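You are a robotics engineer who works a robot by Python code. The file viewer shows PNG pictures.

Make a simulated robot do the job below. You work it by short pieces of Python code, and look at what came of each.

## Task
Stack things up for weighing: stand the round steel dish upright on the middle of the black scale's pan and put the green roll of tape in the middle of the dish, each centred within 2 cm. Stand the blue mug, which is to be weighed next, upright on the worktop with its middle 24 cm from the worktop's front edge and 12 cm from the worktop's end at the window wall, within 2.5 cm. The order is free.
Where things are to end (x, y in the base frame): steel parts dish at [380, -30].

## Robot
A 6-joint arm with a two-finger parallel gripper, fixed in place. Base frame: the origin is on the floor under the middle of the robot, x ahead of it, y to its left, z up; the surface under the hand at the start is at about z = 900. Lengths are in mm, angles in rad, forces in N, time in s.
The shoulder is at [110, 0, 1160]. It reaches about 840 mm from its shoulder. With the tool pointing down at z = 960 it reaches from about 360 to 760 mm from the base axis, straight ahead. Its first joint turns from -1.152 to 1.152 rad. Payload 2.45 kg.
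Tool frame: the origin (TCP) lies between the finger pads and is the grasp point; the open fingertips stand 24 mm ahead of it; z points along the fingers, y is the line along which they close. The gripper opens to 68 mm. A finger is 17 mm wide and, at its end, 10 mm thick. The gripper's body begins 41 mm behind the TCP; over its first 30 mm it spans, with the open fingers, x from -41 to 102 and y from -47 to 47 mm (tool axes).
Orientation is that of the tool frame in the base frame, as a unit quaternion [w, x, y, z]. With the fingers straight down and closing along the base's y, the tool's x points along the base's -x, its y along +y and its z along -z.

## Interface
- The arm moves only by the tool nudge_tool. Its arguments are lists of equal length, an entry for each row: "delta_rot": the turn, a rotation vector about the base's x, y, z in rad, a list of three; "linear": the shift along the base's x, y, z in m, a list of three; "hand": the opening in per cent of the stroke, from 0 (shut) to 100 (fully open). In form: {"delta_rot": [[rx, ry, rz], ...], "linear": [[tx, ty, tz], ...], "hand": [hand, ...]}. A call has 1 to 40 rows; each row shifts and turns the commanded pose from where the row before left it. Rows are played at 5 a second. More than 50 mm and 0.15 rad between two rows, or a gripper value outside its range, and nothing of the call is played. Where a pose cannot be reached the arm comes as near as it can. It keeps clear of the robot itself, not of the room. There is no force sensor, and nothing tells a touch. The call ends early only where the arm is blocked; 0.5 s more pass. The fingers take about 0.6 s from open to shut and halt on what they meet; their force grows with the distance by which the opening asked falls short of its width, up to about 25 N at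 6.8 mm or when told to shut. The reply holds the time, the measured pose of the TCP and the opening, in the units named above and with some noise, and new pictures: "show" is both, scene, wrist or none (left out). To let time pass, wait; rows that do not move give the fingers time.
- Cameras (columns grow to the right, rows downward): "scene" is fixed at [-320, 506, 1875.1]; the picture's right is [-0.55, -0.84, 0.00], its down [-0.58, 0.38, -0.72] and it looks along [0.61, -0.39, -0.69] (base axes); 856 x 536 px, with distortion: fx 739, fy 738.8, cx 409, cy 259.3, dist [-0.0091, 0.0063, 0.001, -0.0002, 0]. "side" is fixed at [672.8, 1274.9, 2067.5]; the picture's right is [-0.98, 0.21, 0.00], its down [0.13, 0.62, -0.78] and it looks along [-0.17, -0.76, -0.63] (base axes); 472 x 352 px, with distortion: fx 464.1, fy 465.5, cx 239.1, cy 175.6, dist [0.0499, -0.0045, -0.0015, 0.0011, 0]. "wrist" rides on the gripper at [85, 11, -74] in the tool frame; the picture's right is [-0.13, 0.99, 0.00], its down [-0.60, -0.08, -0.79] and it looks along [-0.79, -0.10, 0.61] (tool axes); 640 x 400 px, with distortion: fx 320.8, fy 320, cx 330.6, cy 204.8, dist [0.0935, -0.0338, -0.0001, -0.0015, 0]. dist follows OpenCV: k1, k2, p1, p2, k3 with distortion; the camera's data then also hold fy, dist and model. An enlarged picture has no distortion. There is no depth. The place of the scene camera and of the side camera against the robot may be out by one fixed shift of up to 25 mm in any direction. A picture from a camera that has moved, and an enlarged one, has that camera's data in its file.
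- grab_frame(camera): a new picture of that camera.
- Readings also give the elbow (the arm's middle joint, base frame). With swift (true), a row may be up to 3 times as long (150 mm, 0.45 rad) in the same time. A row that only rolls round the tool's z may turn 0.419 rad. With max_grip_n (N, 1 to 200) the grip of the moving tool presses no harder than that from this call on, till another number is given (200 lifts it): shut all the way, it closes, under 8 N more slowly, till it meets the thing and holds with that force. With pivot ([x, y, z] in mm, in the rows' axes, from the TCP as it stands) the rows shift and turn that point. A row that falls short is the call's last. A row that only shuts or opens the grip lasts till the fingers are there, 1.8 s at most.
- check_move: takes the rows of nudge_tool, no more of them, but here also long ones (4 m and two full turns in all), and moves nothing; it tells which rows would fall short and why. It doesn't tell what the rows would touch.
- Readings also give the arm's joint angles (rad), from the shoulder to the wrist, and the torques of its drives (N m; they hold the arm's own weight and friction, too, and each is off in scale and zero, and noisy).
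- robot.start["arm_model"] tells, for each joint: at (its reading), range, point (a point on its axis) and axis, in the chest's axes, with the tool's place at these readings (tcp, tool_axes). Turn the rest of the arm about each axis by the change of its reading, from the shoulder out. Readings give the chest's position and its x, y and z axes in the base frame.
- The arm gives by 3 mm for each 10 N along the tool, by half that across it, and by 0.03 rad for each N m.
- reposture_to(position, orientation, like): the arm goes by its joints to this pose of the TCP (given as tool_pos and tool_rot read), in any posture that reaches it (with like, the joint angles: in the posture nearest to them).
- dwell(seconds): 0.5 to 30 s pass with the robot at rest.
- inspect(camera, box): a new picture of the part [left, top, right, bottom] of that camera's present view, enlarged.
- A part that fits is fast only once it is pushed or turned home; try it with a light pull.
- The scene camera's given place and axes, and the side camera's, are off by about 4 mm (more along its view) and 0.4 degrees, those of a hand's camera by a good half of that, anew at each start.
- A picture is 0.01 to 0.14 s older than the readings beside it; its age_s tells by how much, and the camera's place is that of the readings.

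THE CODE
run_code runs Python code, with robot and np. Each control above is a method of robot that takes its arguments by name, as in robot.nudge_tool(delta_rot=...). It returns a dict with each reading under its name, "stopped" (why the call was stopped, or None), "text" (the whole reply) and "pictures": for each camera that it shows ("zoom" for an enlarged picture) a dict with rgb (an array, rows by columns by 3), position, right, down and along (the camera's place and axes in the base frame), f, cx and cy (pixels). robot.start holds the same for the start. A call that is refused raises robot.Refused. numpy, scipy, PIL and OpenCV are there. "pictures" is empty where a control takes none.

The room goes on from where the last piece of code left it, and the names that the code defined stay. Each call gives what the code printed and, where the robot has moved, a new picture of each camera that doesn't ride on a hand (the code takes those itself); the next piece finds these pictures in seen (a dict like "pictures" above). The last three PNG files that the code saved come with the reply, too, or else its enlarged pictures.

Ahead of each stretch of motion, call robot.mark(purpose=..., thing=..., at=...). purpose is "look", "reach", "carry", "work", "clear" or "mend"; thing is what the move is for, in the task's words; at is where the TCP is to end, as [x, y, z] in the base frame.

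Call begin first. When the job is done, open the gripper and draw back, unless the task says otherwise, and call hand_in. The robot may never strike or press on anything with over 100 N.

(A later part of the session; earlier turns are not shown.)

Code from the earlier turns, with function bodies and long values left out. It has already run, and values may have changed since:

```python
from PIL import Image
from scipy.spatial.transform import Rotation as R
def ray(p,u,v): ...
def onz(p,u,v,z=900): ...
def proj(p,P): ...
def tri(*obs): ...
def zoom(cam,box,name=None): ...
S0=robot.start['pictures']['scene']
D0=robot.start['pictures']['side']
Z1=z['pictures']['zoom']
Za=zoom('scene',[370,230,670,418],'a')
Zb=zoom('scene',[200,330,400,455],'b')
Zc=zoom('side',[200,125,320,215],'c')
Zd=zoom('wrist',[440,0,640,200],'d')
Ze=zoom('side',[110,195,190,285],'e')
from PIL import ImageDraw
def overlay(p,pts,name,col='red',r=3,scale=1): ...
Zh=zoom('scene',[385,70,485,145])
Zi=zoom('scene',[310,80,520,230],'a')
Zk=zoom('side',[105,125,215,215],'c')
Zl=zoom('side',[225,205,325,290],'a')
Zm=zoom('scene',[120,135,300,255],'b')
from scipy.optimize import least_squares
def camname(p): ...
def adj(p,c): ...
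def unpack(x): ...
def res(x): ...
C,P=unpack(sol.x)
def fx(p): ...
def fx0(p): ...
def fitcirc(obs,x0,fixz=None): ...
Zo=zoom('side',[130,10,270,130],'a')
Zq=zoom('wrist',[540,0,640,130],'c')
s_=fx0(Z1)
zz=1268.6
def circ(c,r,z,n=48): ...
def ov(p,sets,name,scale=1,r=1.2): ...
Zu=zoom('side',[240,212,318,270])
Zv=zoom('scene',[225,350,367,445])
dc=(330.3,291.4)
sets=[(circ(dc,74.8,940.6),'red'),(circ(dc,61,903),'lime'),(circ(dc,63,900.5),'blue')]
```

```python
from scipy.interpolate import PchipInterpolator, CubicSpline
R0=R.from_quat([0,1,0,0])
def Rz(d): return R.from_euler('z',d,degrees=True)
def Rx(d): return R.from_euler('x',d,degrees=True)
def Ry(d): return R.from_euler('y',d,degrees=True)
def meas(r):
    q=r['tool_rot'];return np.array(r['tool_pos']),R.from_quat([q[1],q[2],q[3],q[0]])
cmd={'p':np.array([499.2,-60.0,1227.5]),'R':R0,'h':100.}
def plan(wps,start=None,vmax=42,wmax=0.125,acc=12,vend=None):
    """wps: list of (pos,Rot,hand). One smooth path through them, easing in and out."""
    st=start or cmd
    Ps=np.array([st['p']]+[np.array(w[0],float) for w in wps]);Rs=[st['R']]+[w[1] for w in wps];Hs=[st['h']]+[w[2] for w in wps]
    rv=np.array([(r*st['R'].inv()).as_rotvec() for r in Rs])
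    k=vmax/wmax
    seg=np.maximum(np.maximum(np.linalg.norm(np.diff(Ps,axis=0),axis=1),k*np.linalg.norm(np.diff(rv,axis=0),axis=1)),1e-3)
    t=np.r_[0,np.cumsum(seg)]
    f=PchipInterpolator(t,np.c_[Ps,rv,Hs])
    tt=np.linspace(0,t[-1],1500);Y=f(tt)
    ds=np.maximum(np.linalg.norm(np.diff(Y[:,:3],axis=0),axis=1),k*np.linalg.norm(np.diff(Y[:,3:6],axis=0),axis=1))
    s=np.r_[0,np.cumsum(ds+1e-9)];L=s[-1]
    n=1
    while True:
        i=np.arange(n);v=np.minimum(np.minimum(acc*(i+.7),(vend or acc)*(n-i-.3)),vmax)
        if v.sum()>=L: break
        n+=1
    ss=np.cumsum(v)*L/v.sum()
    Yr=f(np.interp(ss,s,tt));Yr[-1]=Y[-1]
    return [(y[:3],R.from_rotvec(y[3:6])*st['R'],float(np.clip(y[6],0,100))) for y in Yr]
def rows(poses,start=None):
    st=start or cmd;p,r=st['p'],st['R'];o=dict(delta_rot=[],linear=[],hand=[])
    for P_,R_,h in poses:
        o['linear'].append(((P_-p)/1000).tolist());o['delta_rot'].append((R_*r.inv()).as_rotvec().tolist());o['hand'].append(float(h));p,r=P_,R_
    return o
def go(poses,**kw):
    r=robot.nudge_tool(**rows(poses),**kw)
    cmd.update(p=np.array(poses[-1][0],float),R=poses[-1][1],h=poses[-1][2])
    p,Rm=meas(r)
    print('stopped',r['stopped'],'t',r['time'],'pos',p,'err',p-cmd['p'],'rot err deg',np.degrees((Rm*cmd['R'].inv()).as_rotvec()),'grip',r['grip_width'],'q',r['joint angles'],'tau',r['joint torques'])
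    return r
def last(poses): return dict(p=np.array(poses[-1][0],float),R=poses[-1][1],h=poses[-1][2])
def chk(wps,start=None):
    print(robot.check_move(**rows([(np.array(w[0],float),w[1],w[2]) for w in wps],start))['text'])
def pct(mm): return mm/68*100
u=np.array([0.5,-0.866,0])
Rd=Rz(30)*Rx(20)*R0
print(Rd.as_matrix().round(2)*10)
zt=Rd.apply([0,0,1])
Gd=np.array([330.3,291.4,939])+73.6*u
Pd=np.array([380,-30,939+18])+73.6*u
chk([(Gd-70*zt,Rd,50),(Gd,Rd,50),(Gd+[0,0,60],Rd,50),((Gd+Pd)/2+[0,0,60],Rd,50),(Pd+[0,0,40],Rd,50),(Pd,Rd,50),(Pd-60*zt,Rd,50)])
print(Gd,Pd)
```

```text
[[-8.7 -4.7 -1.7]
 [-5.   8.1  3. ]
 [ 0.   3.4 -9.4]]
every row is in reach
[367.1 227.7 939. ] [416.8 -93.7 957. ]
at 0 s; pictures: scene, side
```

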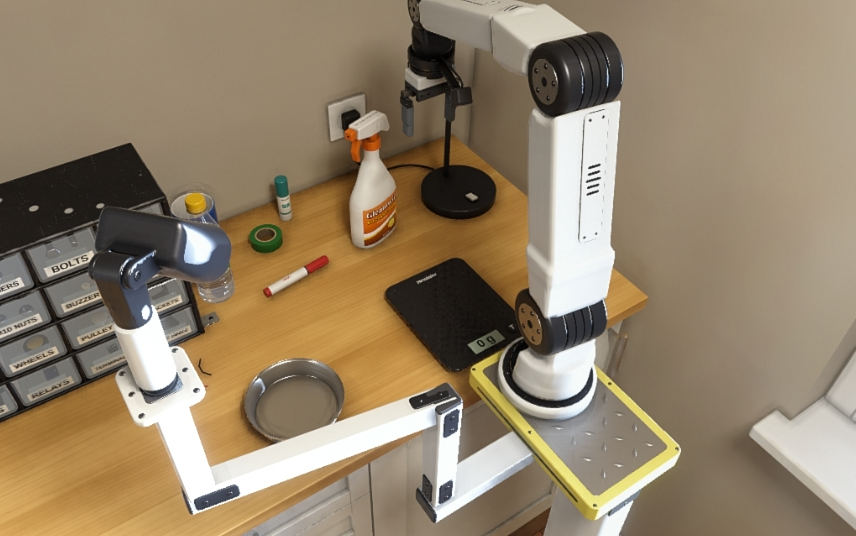

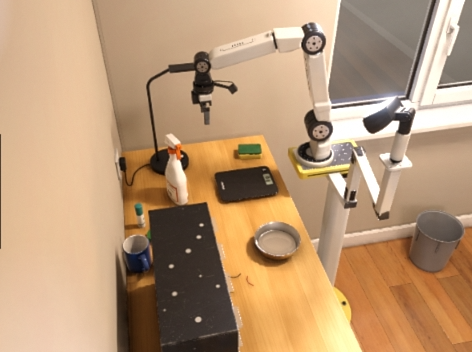

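```python
robot.mark(purpose='reach',thing='round steel dish',at=Gd.round().tolist())
ps=plan([(Gd-130*zt+[5,-12,0],Rd,pct(40)),(Gd-55*zt,Rd,pct(32))])
print(len(ps))
r=go(ps)
def wrist(name=None):
    p=robot.grab_frame(camera='wrist')['pictures']['wrist']
    if name: Image.fromarray(p['rgb']).save(name+'.png')
    return p
W1=wrist()
sets=[(circ(dc,74.8,940.6),'red'),(circ(dc,63.2,911.5),'lime')]
ov(W1,sets,'a',2)
Zw=zoom('side',[130,40,270,140],'b')
```

```text
13
stopped None t 3.1 pos [377.  212.2 991.4] err [0.5 0.8 0.7] rot err deg [-0.1  0.1  0. ] grip 32.0 q [-0.494, 0.386, 0.0, 2.248, 0.63, 0.618, -0.569] tau [-0.21, -8.17, 0.46, -2.91, 0.09, 0.19, -0.02]
at 3 s; pictures: scene, side, a.png, b.png
```

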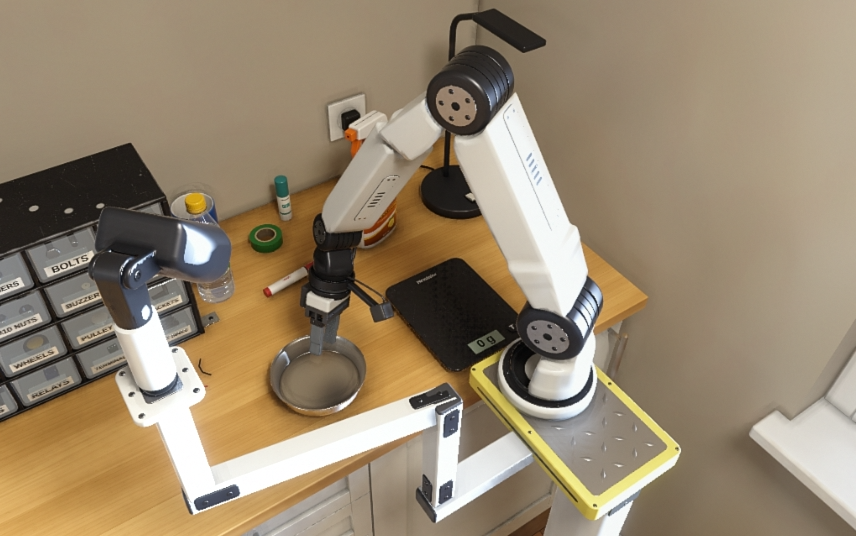

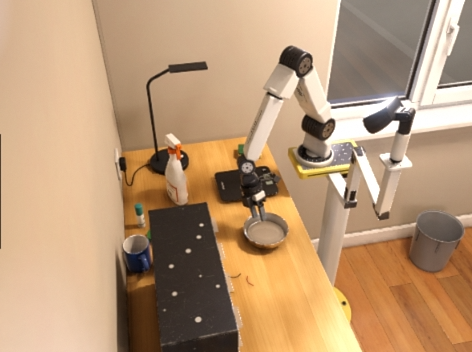

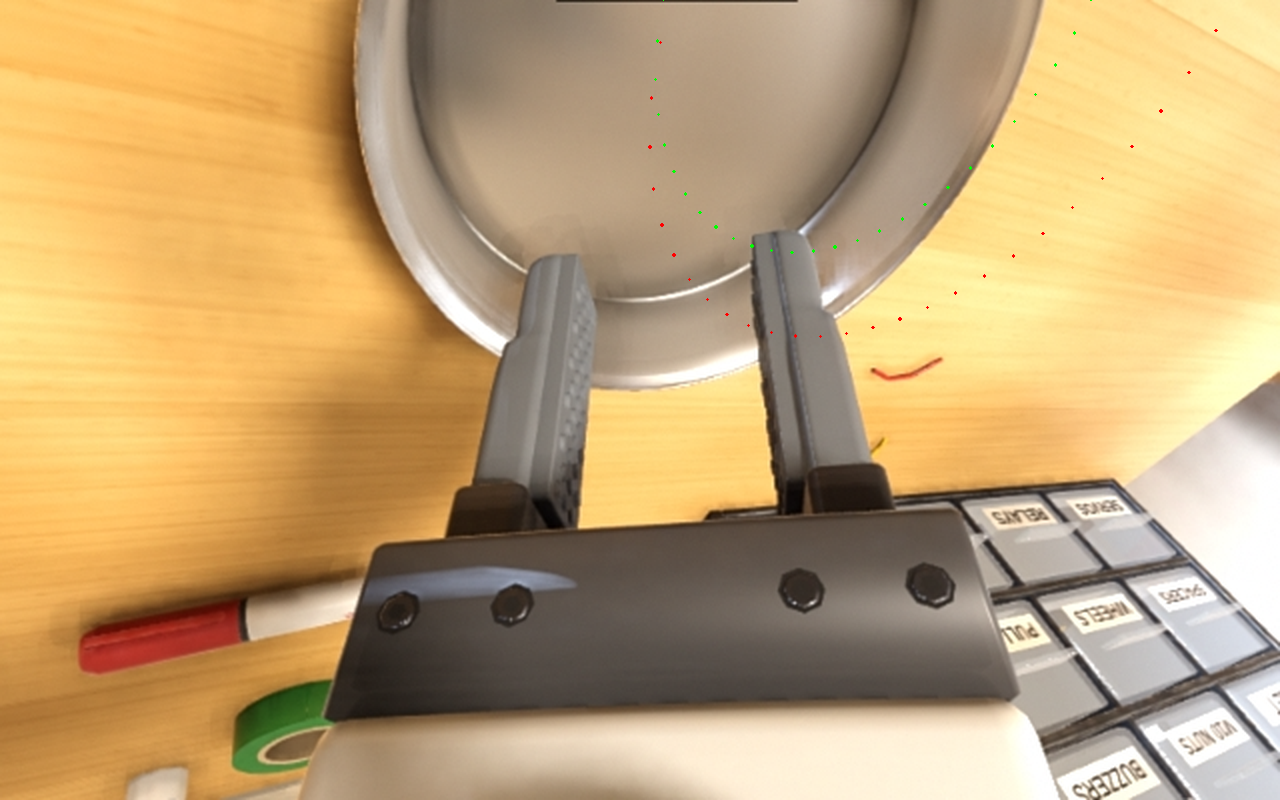

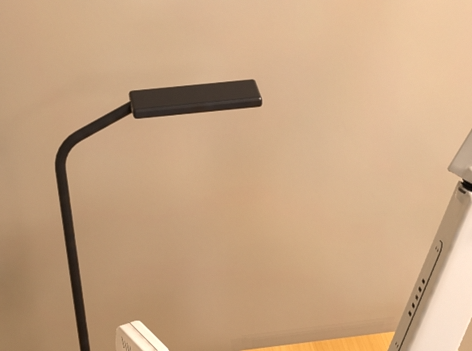

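```python
S1=seen['scene'];D1=seen['side']
Zx=zoom('scene',[240,300,400,430],'a');Zy=zoom('side',[225,195,305,260],'b')
W1b=wrist()
print(np.abs(W1b['rgb'].astype(int)-W1['rgb']).mean())
df=np.abs(S1['rgb'].astype(int)-S0['rgb']).max(2)
Image.fromarray(np.clip(df*3,0,255).astype('uint8')).save('c.png')
wp=[(u_/2,v_/2) for u_,v_ in [(359,5),(355,90),(366,180),(400,262),(450,322),(498,355),(600,387),(670,387),(750,365),(840,316),(920,245),(990,145),(1040,20)]]
print(fitcirc([(W1,wp)],[350,250,940,75]),fitcirc([(W1,wp)],[350,250,940,75],940.6))
```

```text
2.7847447916666668
(array([ 311.4,  157.7, 1064.9,    0. ]), np.float64(5.822218728538522e-07)) (array([355.3, 241.3, 940. ,  74.8]), np.float64(0.6912018497064736))
at 3 s; pictures: a.png, b.png, c.png
```

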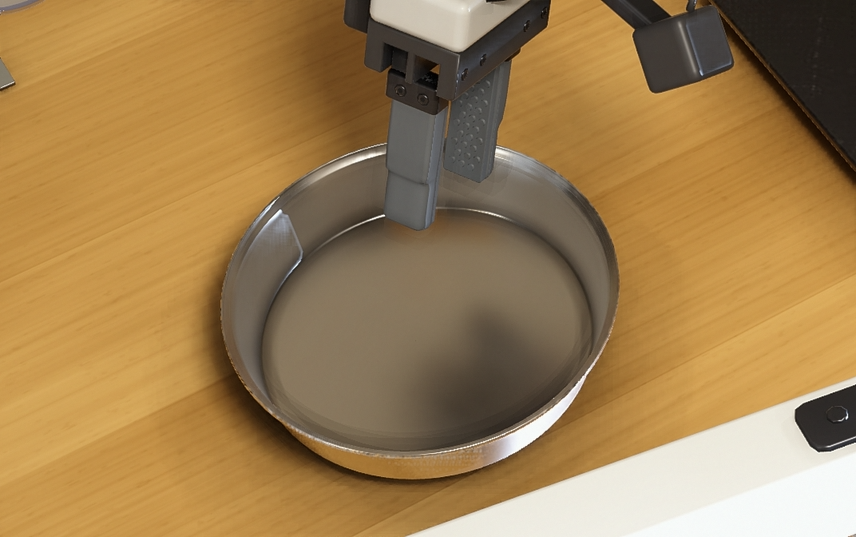

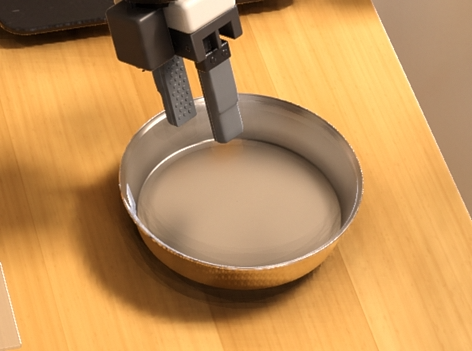

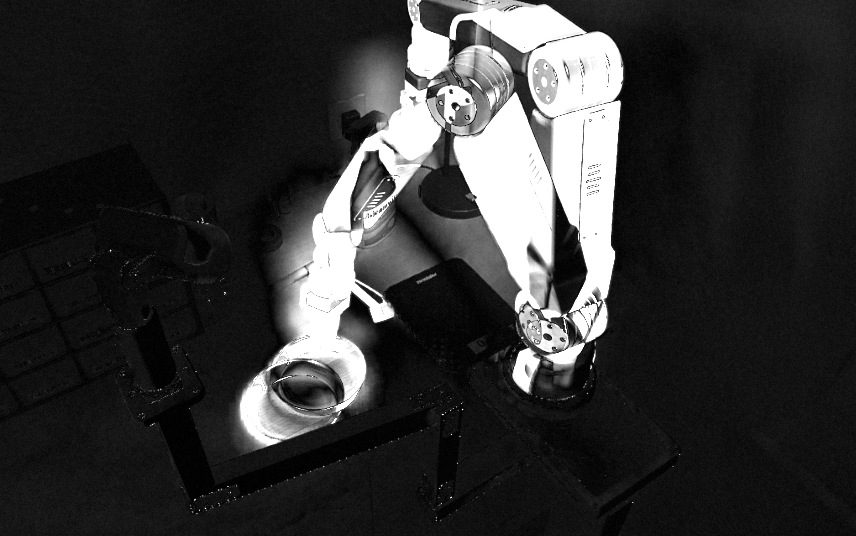

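```python
print(fitcirc([(fx0(Zx),[(221,305),(235,250),(275,197),(340,158),(520,152),(575,188),(610,240),(619,285),(607,340),(240,375),(300,432),(400,457),(500,437),(570,392)]),(fx0(Zy),[(119,176),(132,138),(160,112),(250,94),(300,105),(345,135),(363,180),(350,228),(310,258),(250,269),(190,257),(140,223)])],[355,240,940,74]))
print('lamp head',tri((fx0(S1),546,41),(fx0(Zw),254,80)),tri((fx0(S1),526,49),(fx0(Zw),262,99)),tri((fx0(S1),494,9),(fx0(Zw),130,91)))
dc=(355.3,241.3)
Gd=np.array([*dc,939])+73.6*u
robot.mark(purpose='reach',thing='round steel dish',at=Gd.round().tolist())
ps=plan([(Gd-48*zt+[-3,6,0],Rd,pct(32)),(Gd-34*zt,Rd,pct(32))],acc=10)
print(len(ps),[p[0] for p in ps])
r=go(ps)
W2=wrist()
sets=[(circ(dc,74.8,940.6),'red'),(circ(dc,63.2,911.5),'lime')]
ov(W2,sets,'a',2)
```

```text
(array([354.9, 239.2, 941.7,  74.8]), np.float64(2.468313367764594))
lamp head (array([ 462. , -251.7, 1313.2]), [0.4, 0.4]) (array([ 460.4, -210.4, 1311.6]), [0.0, 0.0]) (array([ 593. , -250.9, 1314.2]), [0.6, 0.6])
5 [array([379.1, 206.3, 990.6]), array([385.4, 193.8, 990.2]), array([395.1, 174.3, 987.1]), array([397.8, 167.8, 976.7]), array([397.9, 167.5, 970.9])]
stopped None t 4.5 pos [397.8 167.4 970.4] err [-0.1 -0.1 -0.5] rot err deg [-0.1  0.2  0.1] grip 32.0 q [-0.347, 0.449, 0.0, 2.241, 0.625, 0.614, -0.721] tau [-0.26, -8.26, 0.22, -3.11, 0.1, 0.12, -0.04]
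at 5 s; pictures: scene, side, a.png
```

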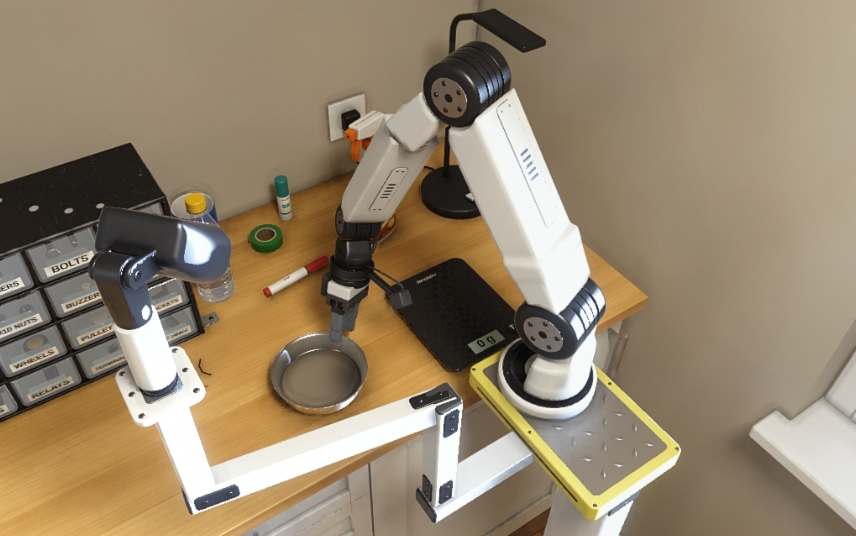

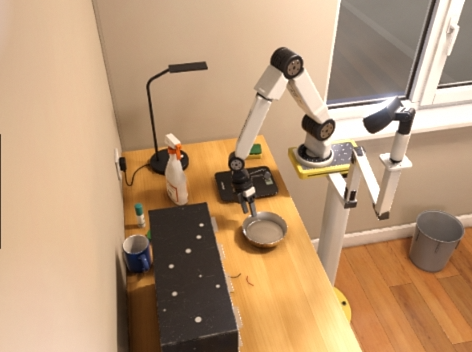

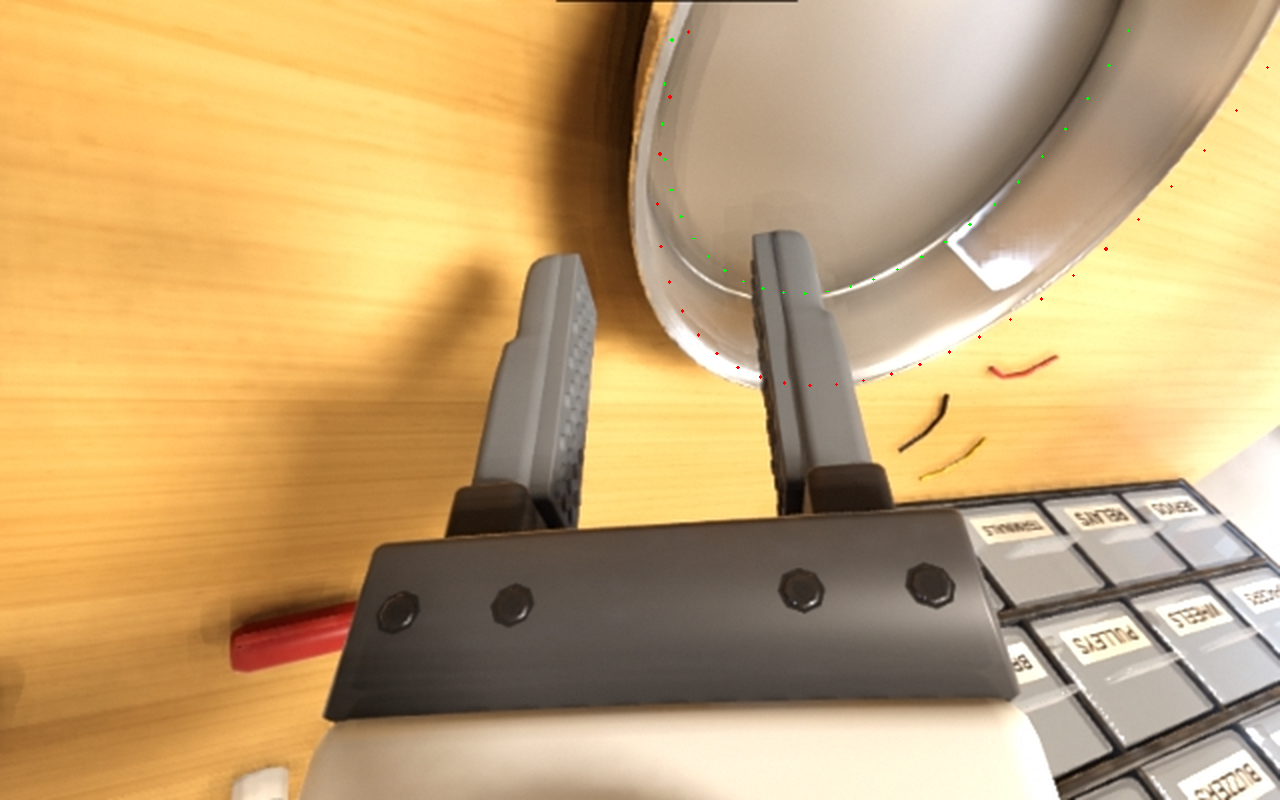

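```python
W2b=wrist()
print(np.abs(W2b['rgb'].astype(int)-W2['rgb']).mean())
wp=[(u_/2,v_/2) for u_,v_ in [(668,20),(644,100),(631,190),(638,270),(662,330),(700,366),(750,386),(870,381),(950,347),(1040,293),(1130,215),(1210,120),(1275,20)]]
f_=fitcirc([(W2,wp)],[350,250,940,75],940.6);print(f_)
dc2=f_[0][:2]
Zx=zoom('scene',[240,300,400,430]);Zy=zoom('side',[225,195,305,260])
sets=[(circ(dc2,74.8,940.6),'red'),(circ(dc2,63.2,911.5),'lime')]
ov(W2b,sets,'a',2);ov(fx0(Zx),sets,'b');ov(fx0(Zy),sets,'c',2)
```

```text
18.67412890625
(array([359.1, 236.3, 938. ,  74.1]), np.float64(1.1036077353431466))
at 5 s; pictures: a.png, b.png, c.png
```

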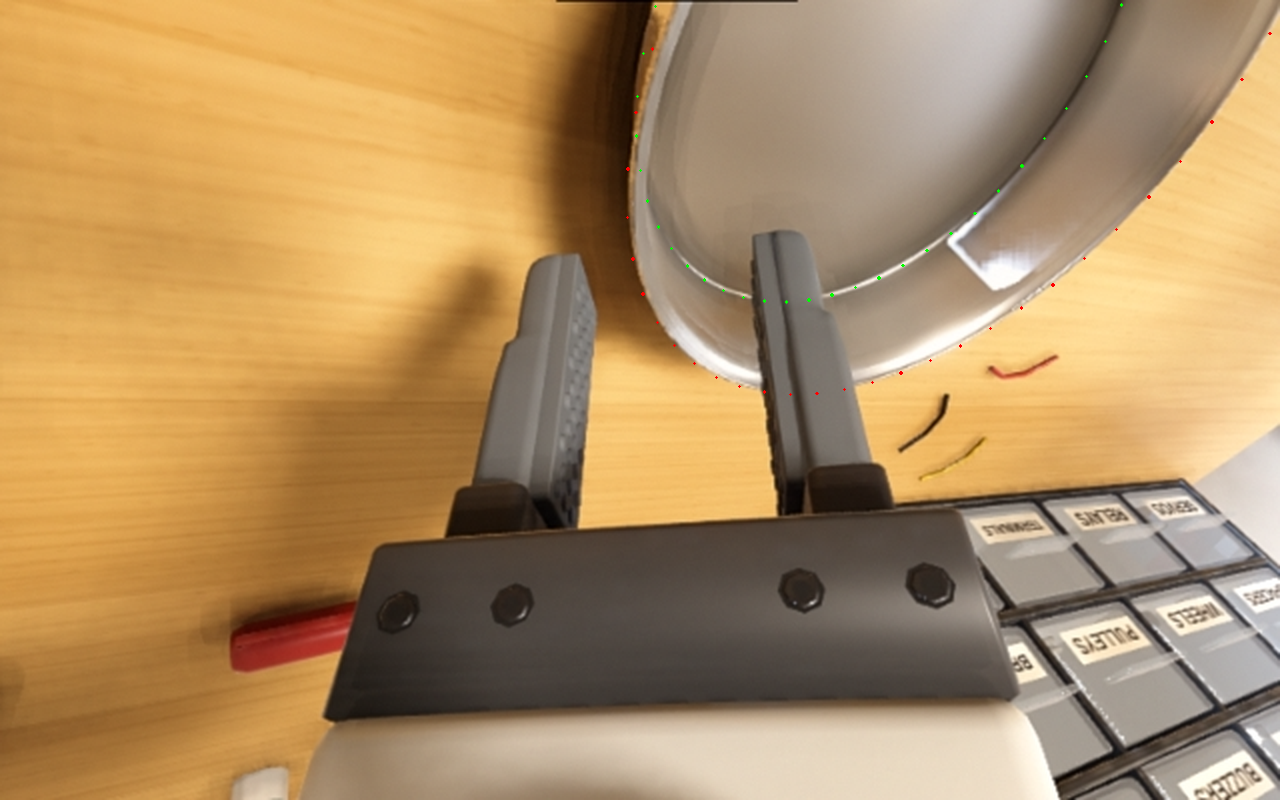

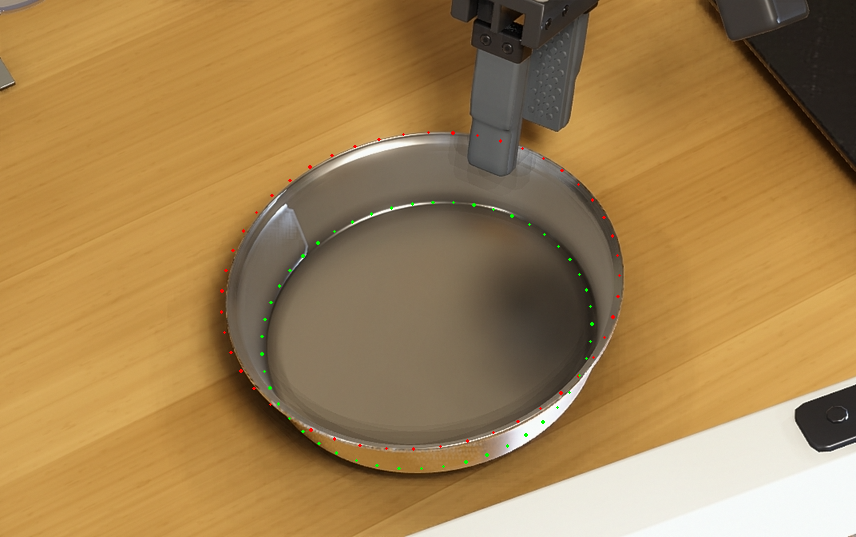

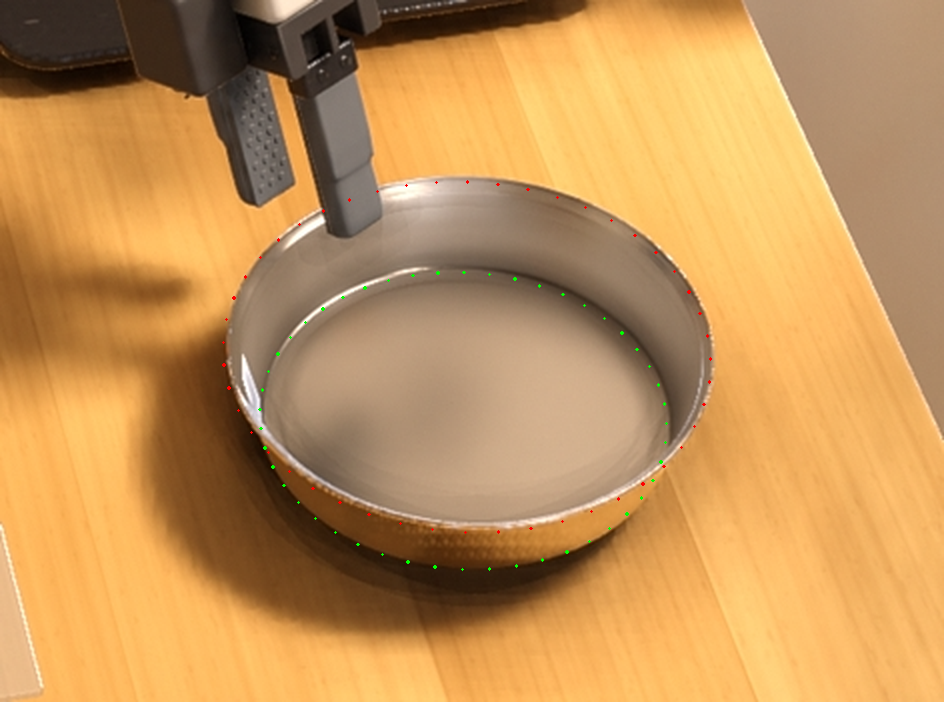

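```python
dc=(358.4,235.9)
Gd=np.array([*dc,938.5])+73.3*u
robot.mark(purpose='reach',thing='round steel dish',at=Gd.round().tolist())
ps=plan([(Gd-18*zt,Rd,pct(32)),(Gd,Rd,pct(28))],acc=8)
ps+=[(Gd,Rd,0)]
r=go(ps)
W3=wrist()
sets=[(circ(dc,74.8,940.6),'red'),(circ(dc,63.2,911.5),'lime')]
ov(W3,sets,'a',2)
Zx=zoom('scene',[240,300,400,430]);ov(fx0(Zx),sets,'b')
```

```text
stopped None t 6.4 pos [394.8 171.6 938.1] err [-0.2 -0.8 -0.4] rot err deg [-0.1  0.2  0.1] grip 4.0 q [-0.363, 0.548, 0.0, 2.232, 0.719, 0.539, -0.815] tau [0.53, -7.63, 0.41, -2.25, -0.24, -0.05, -0.08]
at 6 s; pictures: scene, side, a.png, b.png
```

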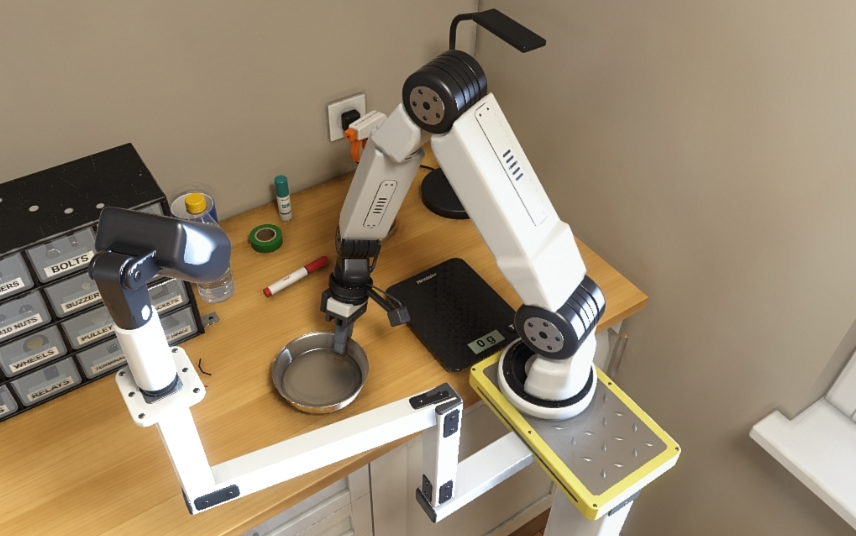

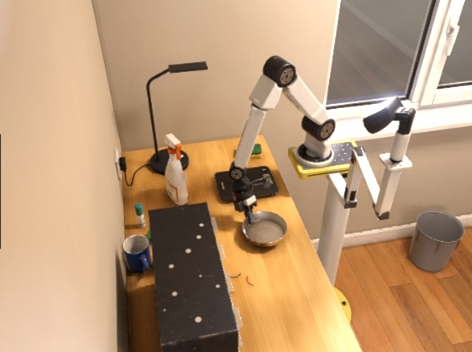

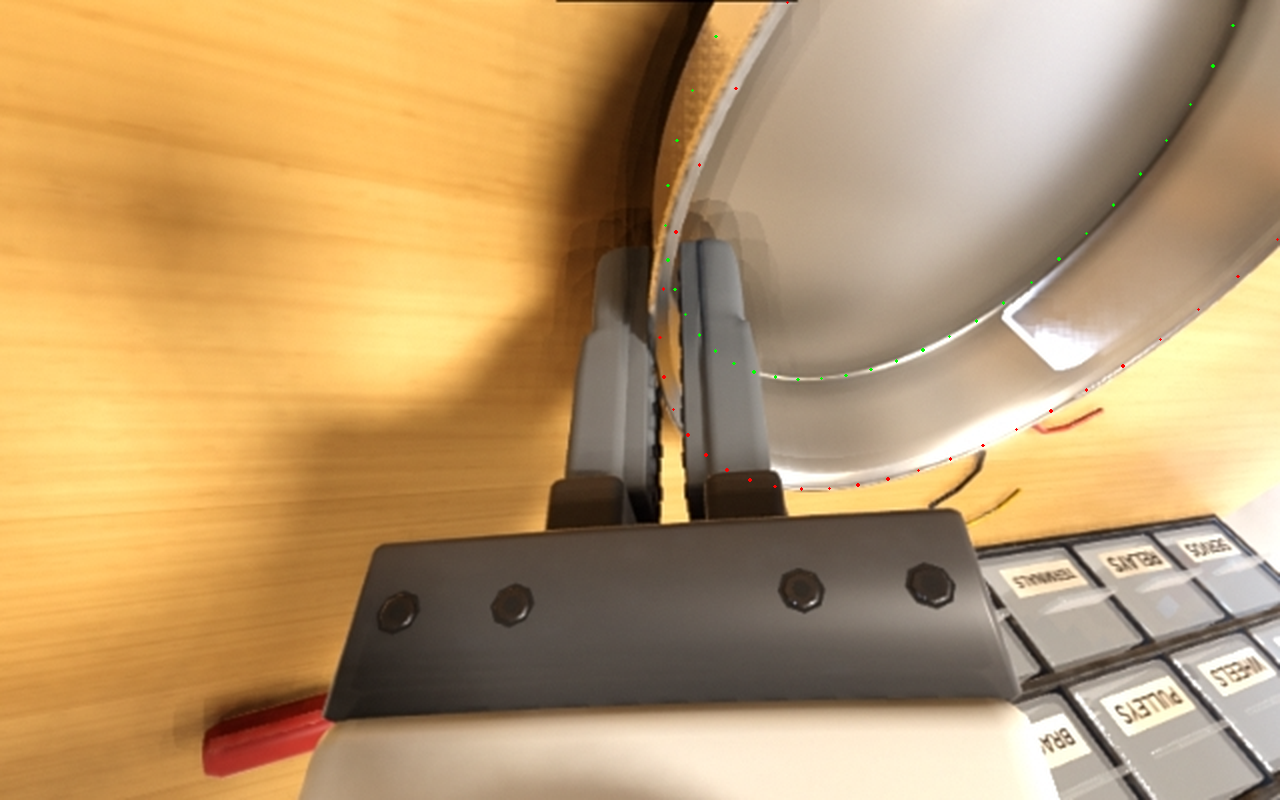

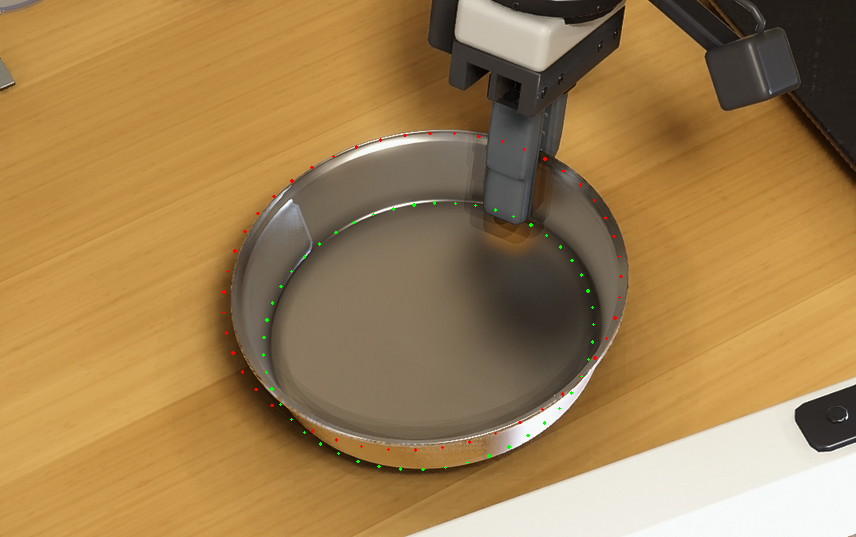

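```python
off=Gd-np.array([359.2,233.8,900.5])   # TCP minus the dish's foot centre
Pd=np.array([380,-30,918.])+off
robot.mark(purpose='carry',thing='round steel dish',at=Pd.round().tolist())
ps=plan([(Gd+[0,-8,38],Rd,0),((Gd+Pd)/2+[5,0,55],Rd,0),(Pd+[0,14,32],Rd,0),(Pd+[0,0,12],Rd,0)],vmax=36,acc=9)
print(len(ps),Pd)
r=go(ps)
W4=wrist()
sets=[(circ((380,-30),74.8,940.6+17.5+12),'red'),(circ((380,-30),63.2,911.5+17.5+12),'lime')]
ov(W4,sets,'a',2)
Zx=zoom('scene',[370,230,540,380]);ov(fx0(Zx),sets,'b')
Zy=zoom('side',[205,145,295,215]);ov(fx0(Zy),sets,'c',2)
```

```text
13 [415.8 -91.4 956. ]
stopped None t 9.5 pos [416.2 -93.1 967.4] err [ 0.4 -1.7 -0.6] rot err deg [-0.2 -0.1  0.2] grip 4.0 q [0.407, 0.506, 0.0, 2.143, 0.288, 0.794, -1.166] tau [0.25, -9.05, 0.49, -3.28, 0.19, 0.61, -0.04]
at 10 s; pictures: scene, side, a.png, b.png, c.png
```

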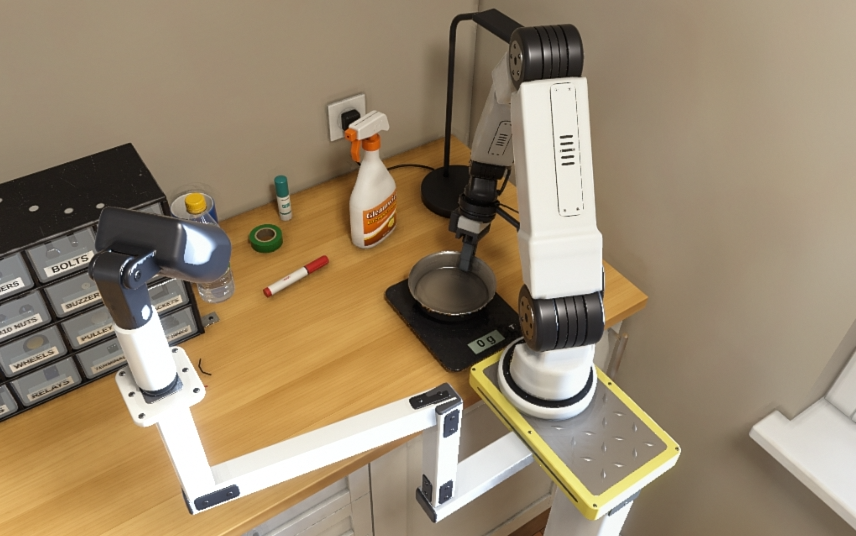

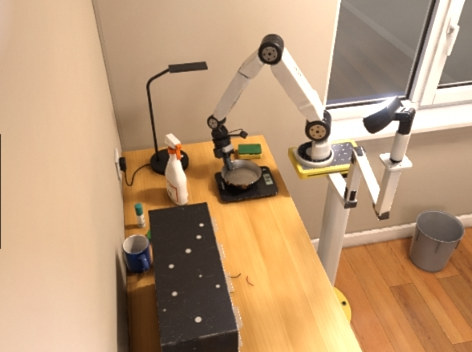

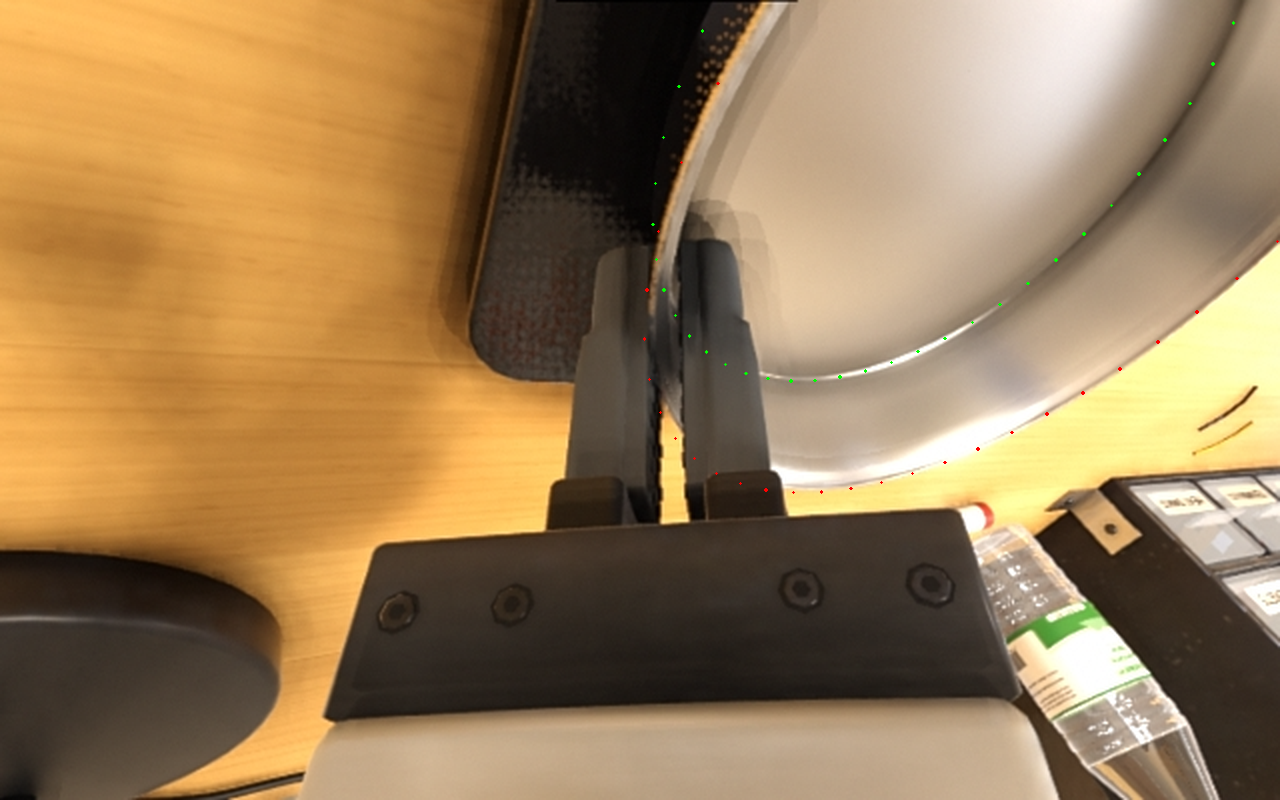

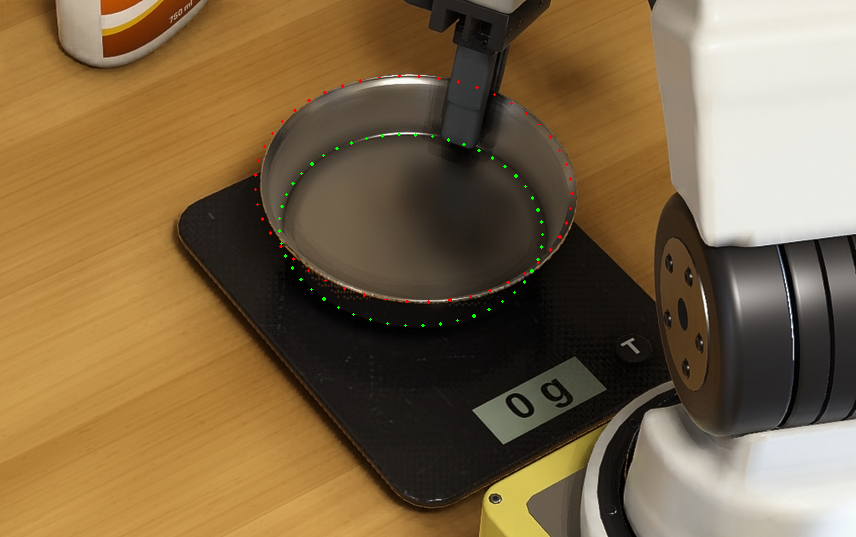

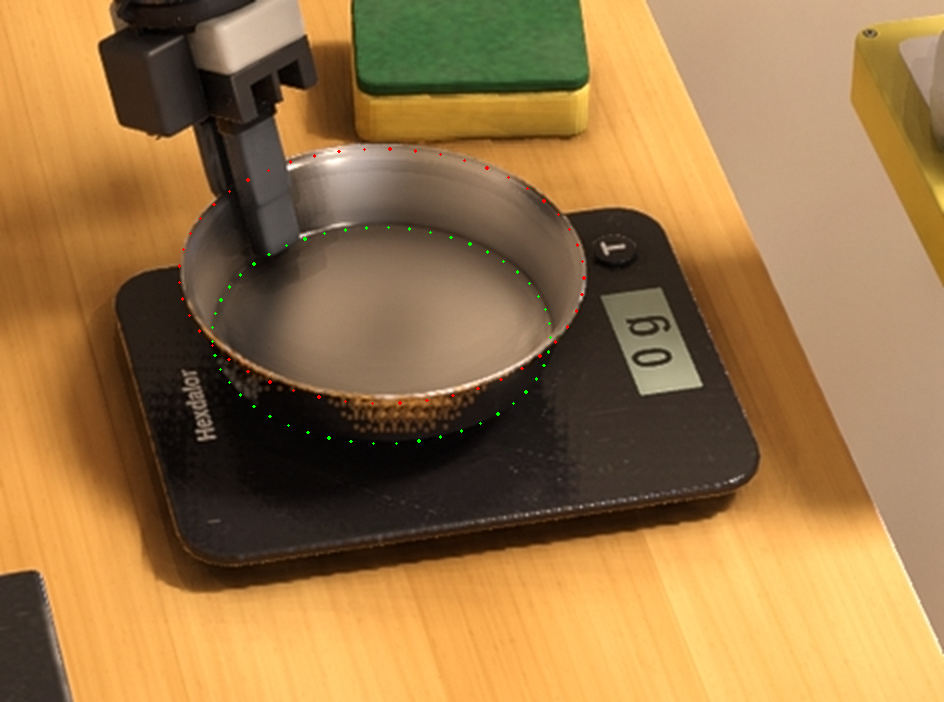

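```python
Pd=Pd+[0,1.5,0]
ps=plan([(Pd,Rd,0)],acc=4)
r=go(ps)
Zx=zoom('scene',[370,230,540,380],'b')
```

```text
stopped None t 10.4 pos [415.2 -91.  956.3] err [-0.6 -1.1  0.3] rot err deg [0.3 0.  0.3] grip 4.0 q [0.403, 0.539, 0.0, 2.142, 0.3, 0.771, -1.178] tau [-0.44, -8.7, 0.5, -2.96, 0.17, 0.17, -0.07]
at 10 s; pictures: scene, side, b.png
```

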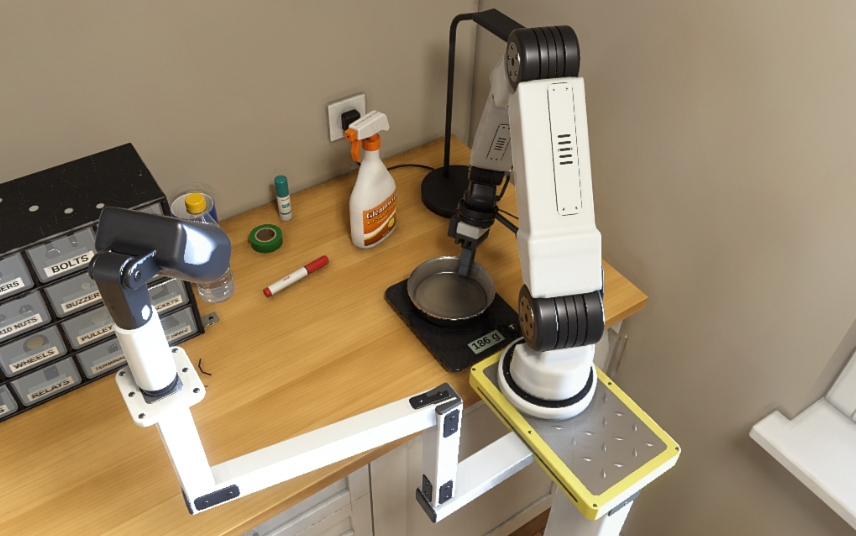

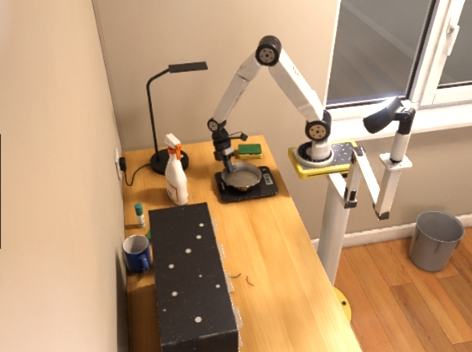

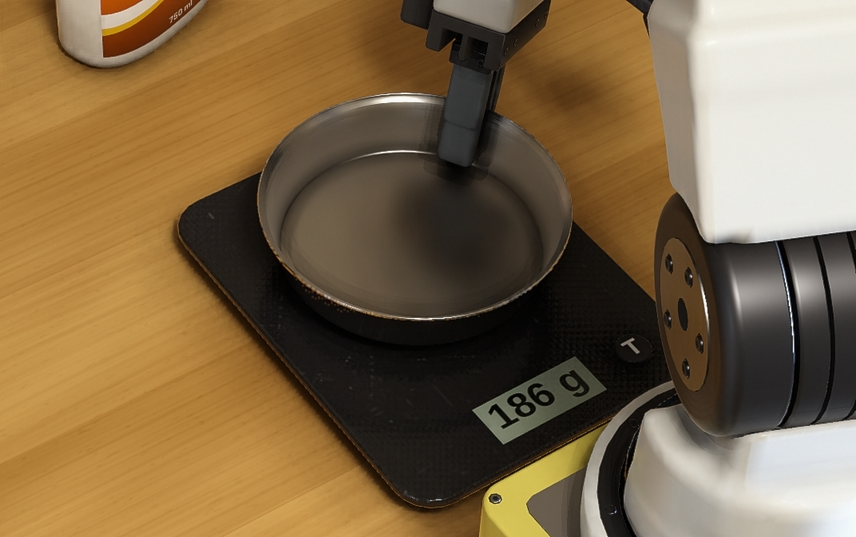

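```python
def boxpts(x0,x1,y0,y1,z0,z1,st=8):
    g=[np.linspace(a,b,max(2,int(abs(b-a)/st)+1)) for a,b in((x0,x1),(y0,y1),(z0,z1))]
    return np.stack(np.meshgrid(*g),-1).reshape(-1,3)
def cylpts(r,z0,z1):
    return np.concatenate([circ((0,0),r,z,20) for z in np.linspace(z0,z1,max(2,int(abs(z1-z0)/12)+1))])
def handpts(w):
    h=w/2
    return dict(fing=np.r_[boxpts(-8.5,8.5,h,h+10,-30,24),boxpts(-8.5,8.5,-h-10,-h,-30,24),boxpts(-11,11,h,h+15,-42,-28),boxpts(-11,11,-h-15,-h,-42,-28)],
      body=np.r_[boxpts(-21,21,-38,38,-82,-41),boxpts(-42,-19,-22,22,-90,-41),boxpts(-6,6,-h-14,h+14,-54,-41)],
      flange=np.r_[cylpts(38,-125,-82),cylpts(38,-215,-125)],
      cam=np.r_[boxpts(72,110,-6,28,-100,-56),boxpts(35,75,-5,20,-120,-85)])
def sd_cyl(P,c,r,z0,z1):
    a=np.hypot(P[:,0]-c[0],P[:,1]-c[1])-r;b=np.maximum(z0-P[:,2],P[:,2]-z1)
    return np.minimum(np.maximum(a,b),0)+np.hypot(np.maximum(a,0),np.maximum(b,0))
def sd_box(P,lo,hi):
    q=np.maximum(np.array(lo)-P,P-np.array(hi));return np.minimum(q.max(1),0)+np.linalg.norm(np.maximum(q,0),axis=1)
OBS=dict(bottle=lambda P:np.minimum(sd_cyl(P,(641,295),34,900,1075),sd_cyl(P,(641,295),20,900,1118)),
 cabinet=lambda P:sd_box(P,(545,349,900),(720,800,1201)),wall=lambda P:816-P[:,0],
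 glue=lambda P:sd_cyl(P,(760,101),12,900,998),
 spray=lambda P:np.minimum(sd_box(P,(584,-62,900),(660,32,1080)),sd_box(P,(588,-58,900),(645,40,1178))),
 mug=lambda P:sd_cyl(P,(775,271),41,900,996),
 lamp=lambda P:np.minimum(np.minimum(sd_box(P,(458,-254,1294),(680,-207,1316)),sd_cyl(P,(629,-228),79,900,935)),sd_cyl(P,(677,-230),9,900,1300)),
 sponge=lambda P:sd_box(P,(245,-262,900),(357,-176,932)),
 scale=lambda P:sd_box(P,(250,-113,900),(471,56,919)),
 dish=lambda P:sd_cyl(P,(380,-30),76,918,959),
 endwall=lambda P:P[:,1]+350)
SH=np.array([110.2,0,1160.3])
def elbow(Wc):
    v=Wc-SH;rr=np.hypot(v[0],v[1]);d=np.hypot(rr,v[2]);a,b=318.1,344.4
    c=np.clip((a*a+d*d-b*b)/(2*a*d),-1,1);th=np.arctan2(v[2],rr)+np.arccos(c)
    return SH+a*np.array([np.cos(th)*v[0]/rr,np.cos(th)*v[1]/rr,np.sin(th)]),d
def clear(poses,skip=(),held=None):
    best={}
    for p,Rm,h in poses:
        parts={k:Rm.apply(v)+p for k,v in handpts(h*.68).items()}
        if held is not None: parts['held']=Rm.apply(held)+p
        Wc=p-177*Rm.apply([0,0,1]);E,d=elbow(Wc)
        parts['fore']=Wc+np.linspace(0,1,20)[:,None]*(E-Wc)
        for o,f in OBS.items():
            if o in skip: continue
            for k,v in parts.items():
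                if (o,k) in skip: continue
                c=f(v).min()-(55 if k=='fore' else 0)
                if c<best.get(o,(1e9,))[0]: best[o]=(round(float(c)),k,tuple(int(x) for x in p))
    return dict(sorted(best.items(),key=lambda kv:kv[1][0]))
tc=np.array([714.2,164.1])
yawT=25
Rt=Rz(yawT)*R0;ct=Rt.apply([0,1,0])
Gt=np.array([*tc,928.])+24*ct
h_t=pct(27)
wT=[(Pd-42*zt,Rd,pct(27)),([470,30,1030],Rz(28)*Rx(10)*R0,h_t),([590,150,1025],Rt,h_t),(Gt+[-14,-4,62],Rt,h_t),(Gt+[0,0,32],Rt,h_t)]
st=dict(p=Pd,R=Rd,h=pct(27))
psT=plan(wT,start=st)
print(len(psT),Gt);print(clear(psT[2:]+[(Gt,Rt,h_t)]))
print(robot.check_move(**rows(psT+[(Gt,Rt,h_t)]))['text'])
```

```text
16 [704.1 185.9 928. ]
{'mug': (22, 'body', (704, 185, 928)), 'dish': (22, 'fing', (429, -94, 1005)), 'spray': (28, 'fore', (506, 81, 1029)), 'bottle': (42, 'fore', (704, 185, 928)), 'glue': (51, 'body', (704, 185, 928)), 'scale': (56, 'fing', (429, -94, 1005)), 'wall': (57, 'fore', (704, 185, 928)), 'lamp': (57, 'fore', (429, -94, 1005)), 'sponge': (106, 'fing', (429, -94, 1005)), 'cabinet': (108, 'fore', (704, 185, 960)), 'endwall': (150, 'fore', (429, -94, 1005))}
every row is in reach
at 10 s; pictures: scene, side
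```

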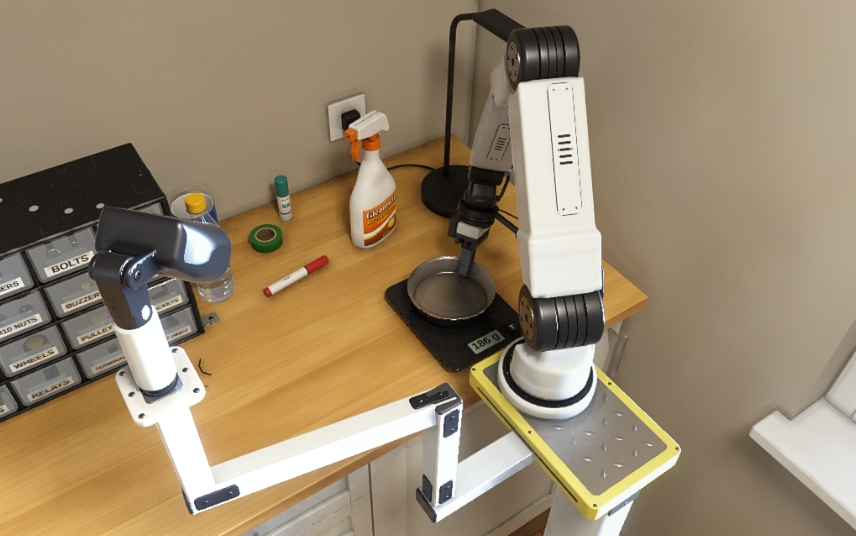

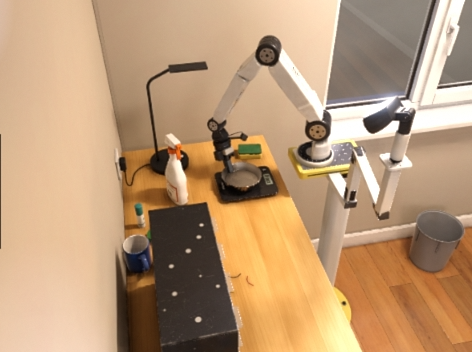

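```python
robot.mark(purpose='clear',thing='round steel dish',at=(Pd-45*zt).round().tolist())
ps=[(Pd,Rd,h_t)]+plan([(Pd-45*zt,Rd,h_t)],start=dict(p=Pd,R=Rd,h=h_t),acc=10,vend=18)
r=go(ps)
robot.mark(purpose='reach',thing='green roll of tape',at=Gt.round().tolist())
wT=[([455,30,1025],Rz(28)*Rx(9)*R0,h_t),([570,150,1022],Rt,h_t),(Gt+[-14,-4,62],Rt,h_t),(Gt+[0,0,32],Rt,h_t)]
psT=plan(wT)
print(clear(psT))
r=go(psT)
W5=wrist()
sets=[(circ(tc,31,918),'red'),(circ(tc,17.3,918),'blue'),(circ((775.2,270.7),39.5,995.4),'red')]
ov(W5,sets,'a',2)
Zx=zoom('scene',[370,230,540,380]);ov(fx0(Zx),[(circ((380,-30),74.8,958.1),'red')],'b')
```

```text
stopped None t 12.0 pos [ 423.5 -103.1  998.6] err [-0.   0.1  0.3] rot err deg [0.2 0.  0.3] grip 27.1 q [0.426, 0.447, 0.0, 2.103, 0.257, 0.899, -1.145] tau [0.1, -8.36, 0.48, -3.48, -0.02, 0.27, 0.0]
{'dish': (16, 'fing', (423, -95, 1000)), 'mug': (23, 'body', (704, 185, 960)), 'spray': (44, 'fore', (496, 93, 1024)), 'bottle': (47, 'body', (669, 176, 1001)), 'glue': (51, 'body', (704, 185, 960)), 'scale': (51, 'fing', (423, -95, 1000)), 'wall': (57, 'fore', (704, 185, 960)), 'lamp': (60, 'fore', (423, -95, 1000)), 'sponge': (100, 'fing', (423, -95, 1000)), 'cabinet': (108, 'fore', (704, 185, 960)), 'endwall': (149, 'fore', (423, -95, 1000))}
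stopped None t 15.5 pos [703.7 184.9 958.1] err [-0.4 -1.  -1.9] rot err deg [-0.   0.   0.3] grip 27.1 q [-0.302, 1.155, 0.0, 0.873, 0.002, 1.114, -0.138] tau [-0.2, -15.44, 0.32, -5.03, -0.03, -0.07, -0.1]
at 16 s; pictures: scene, side, a.png, b.png
```

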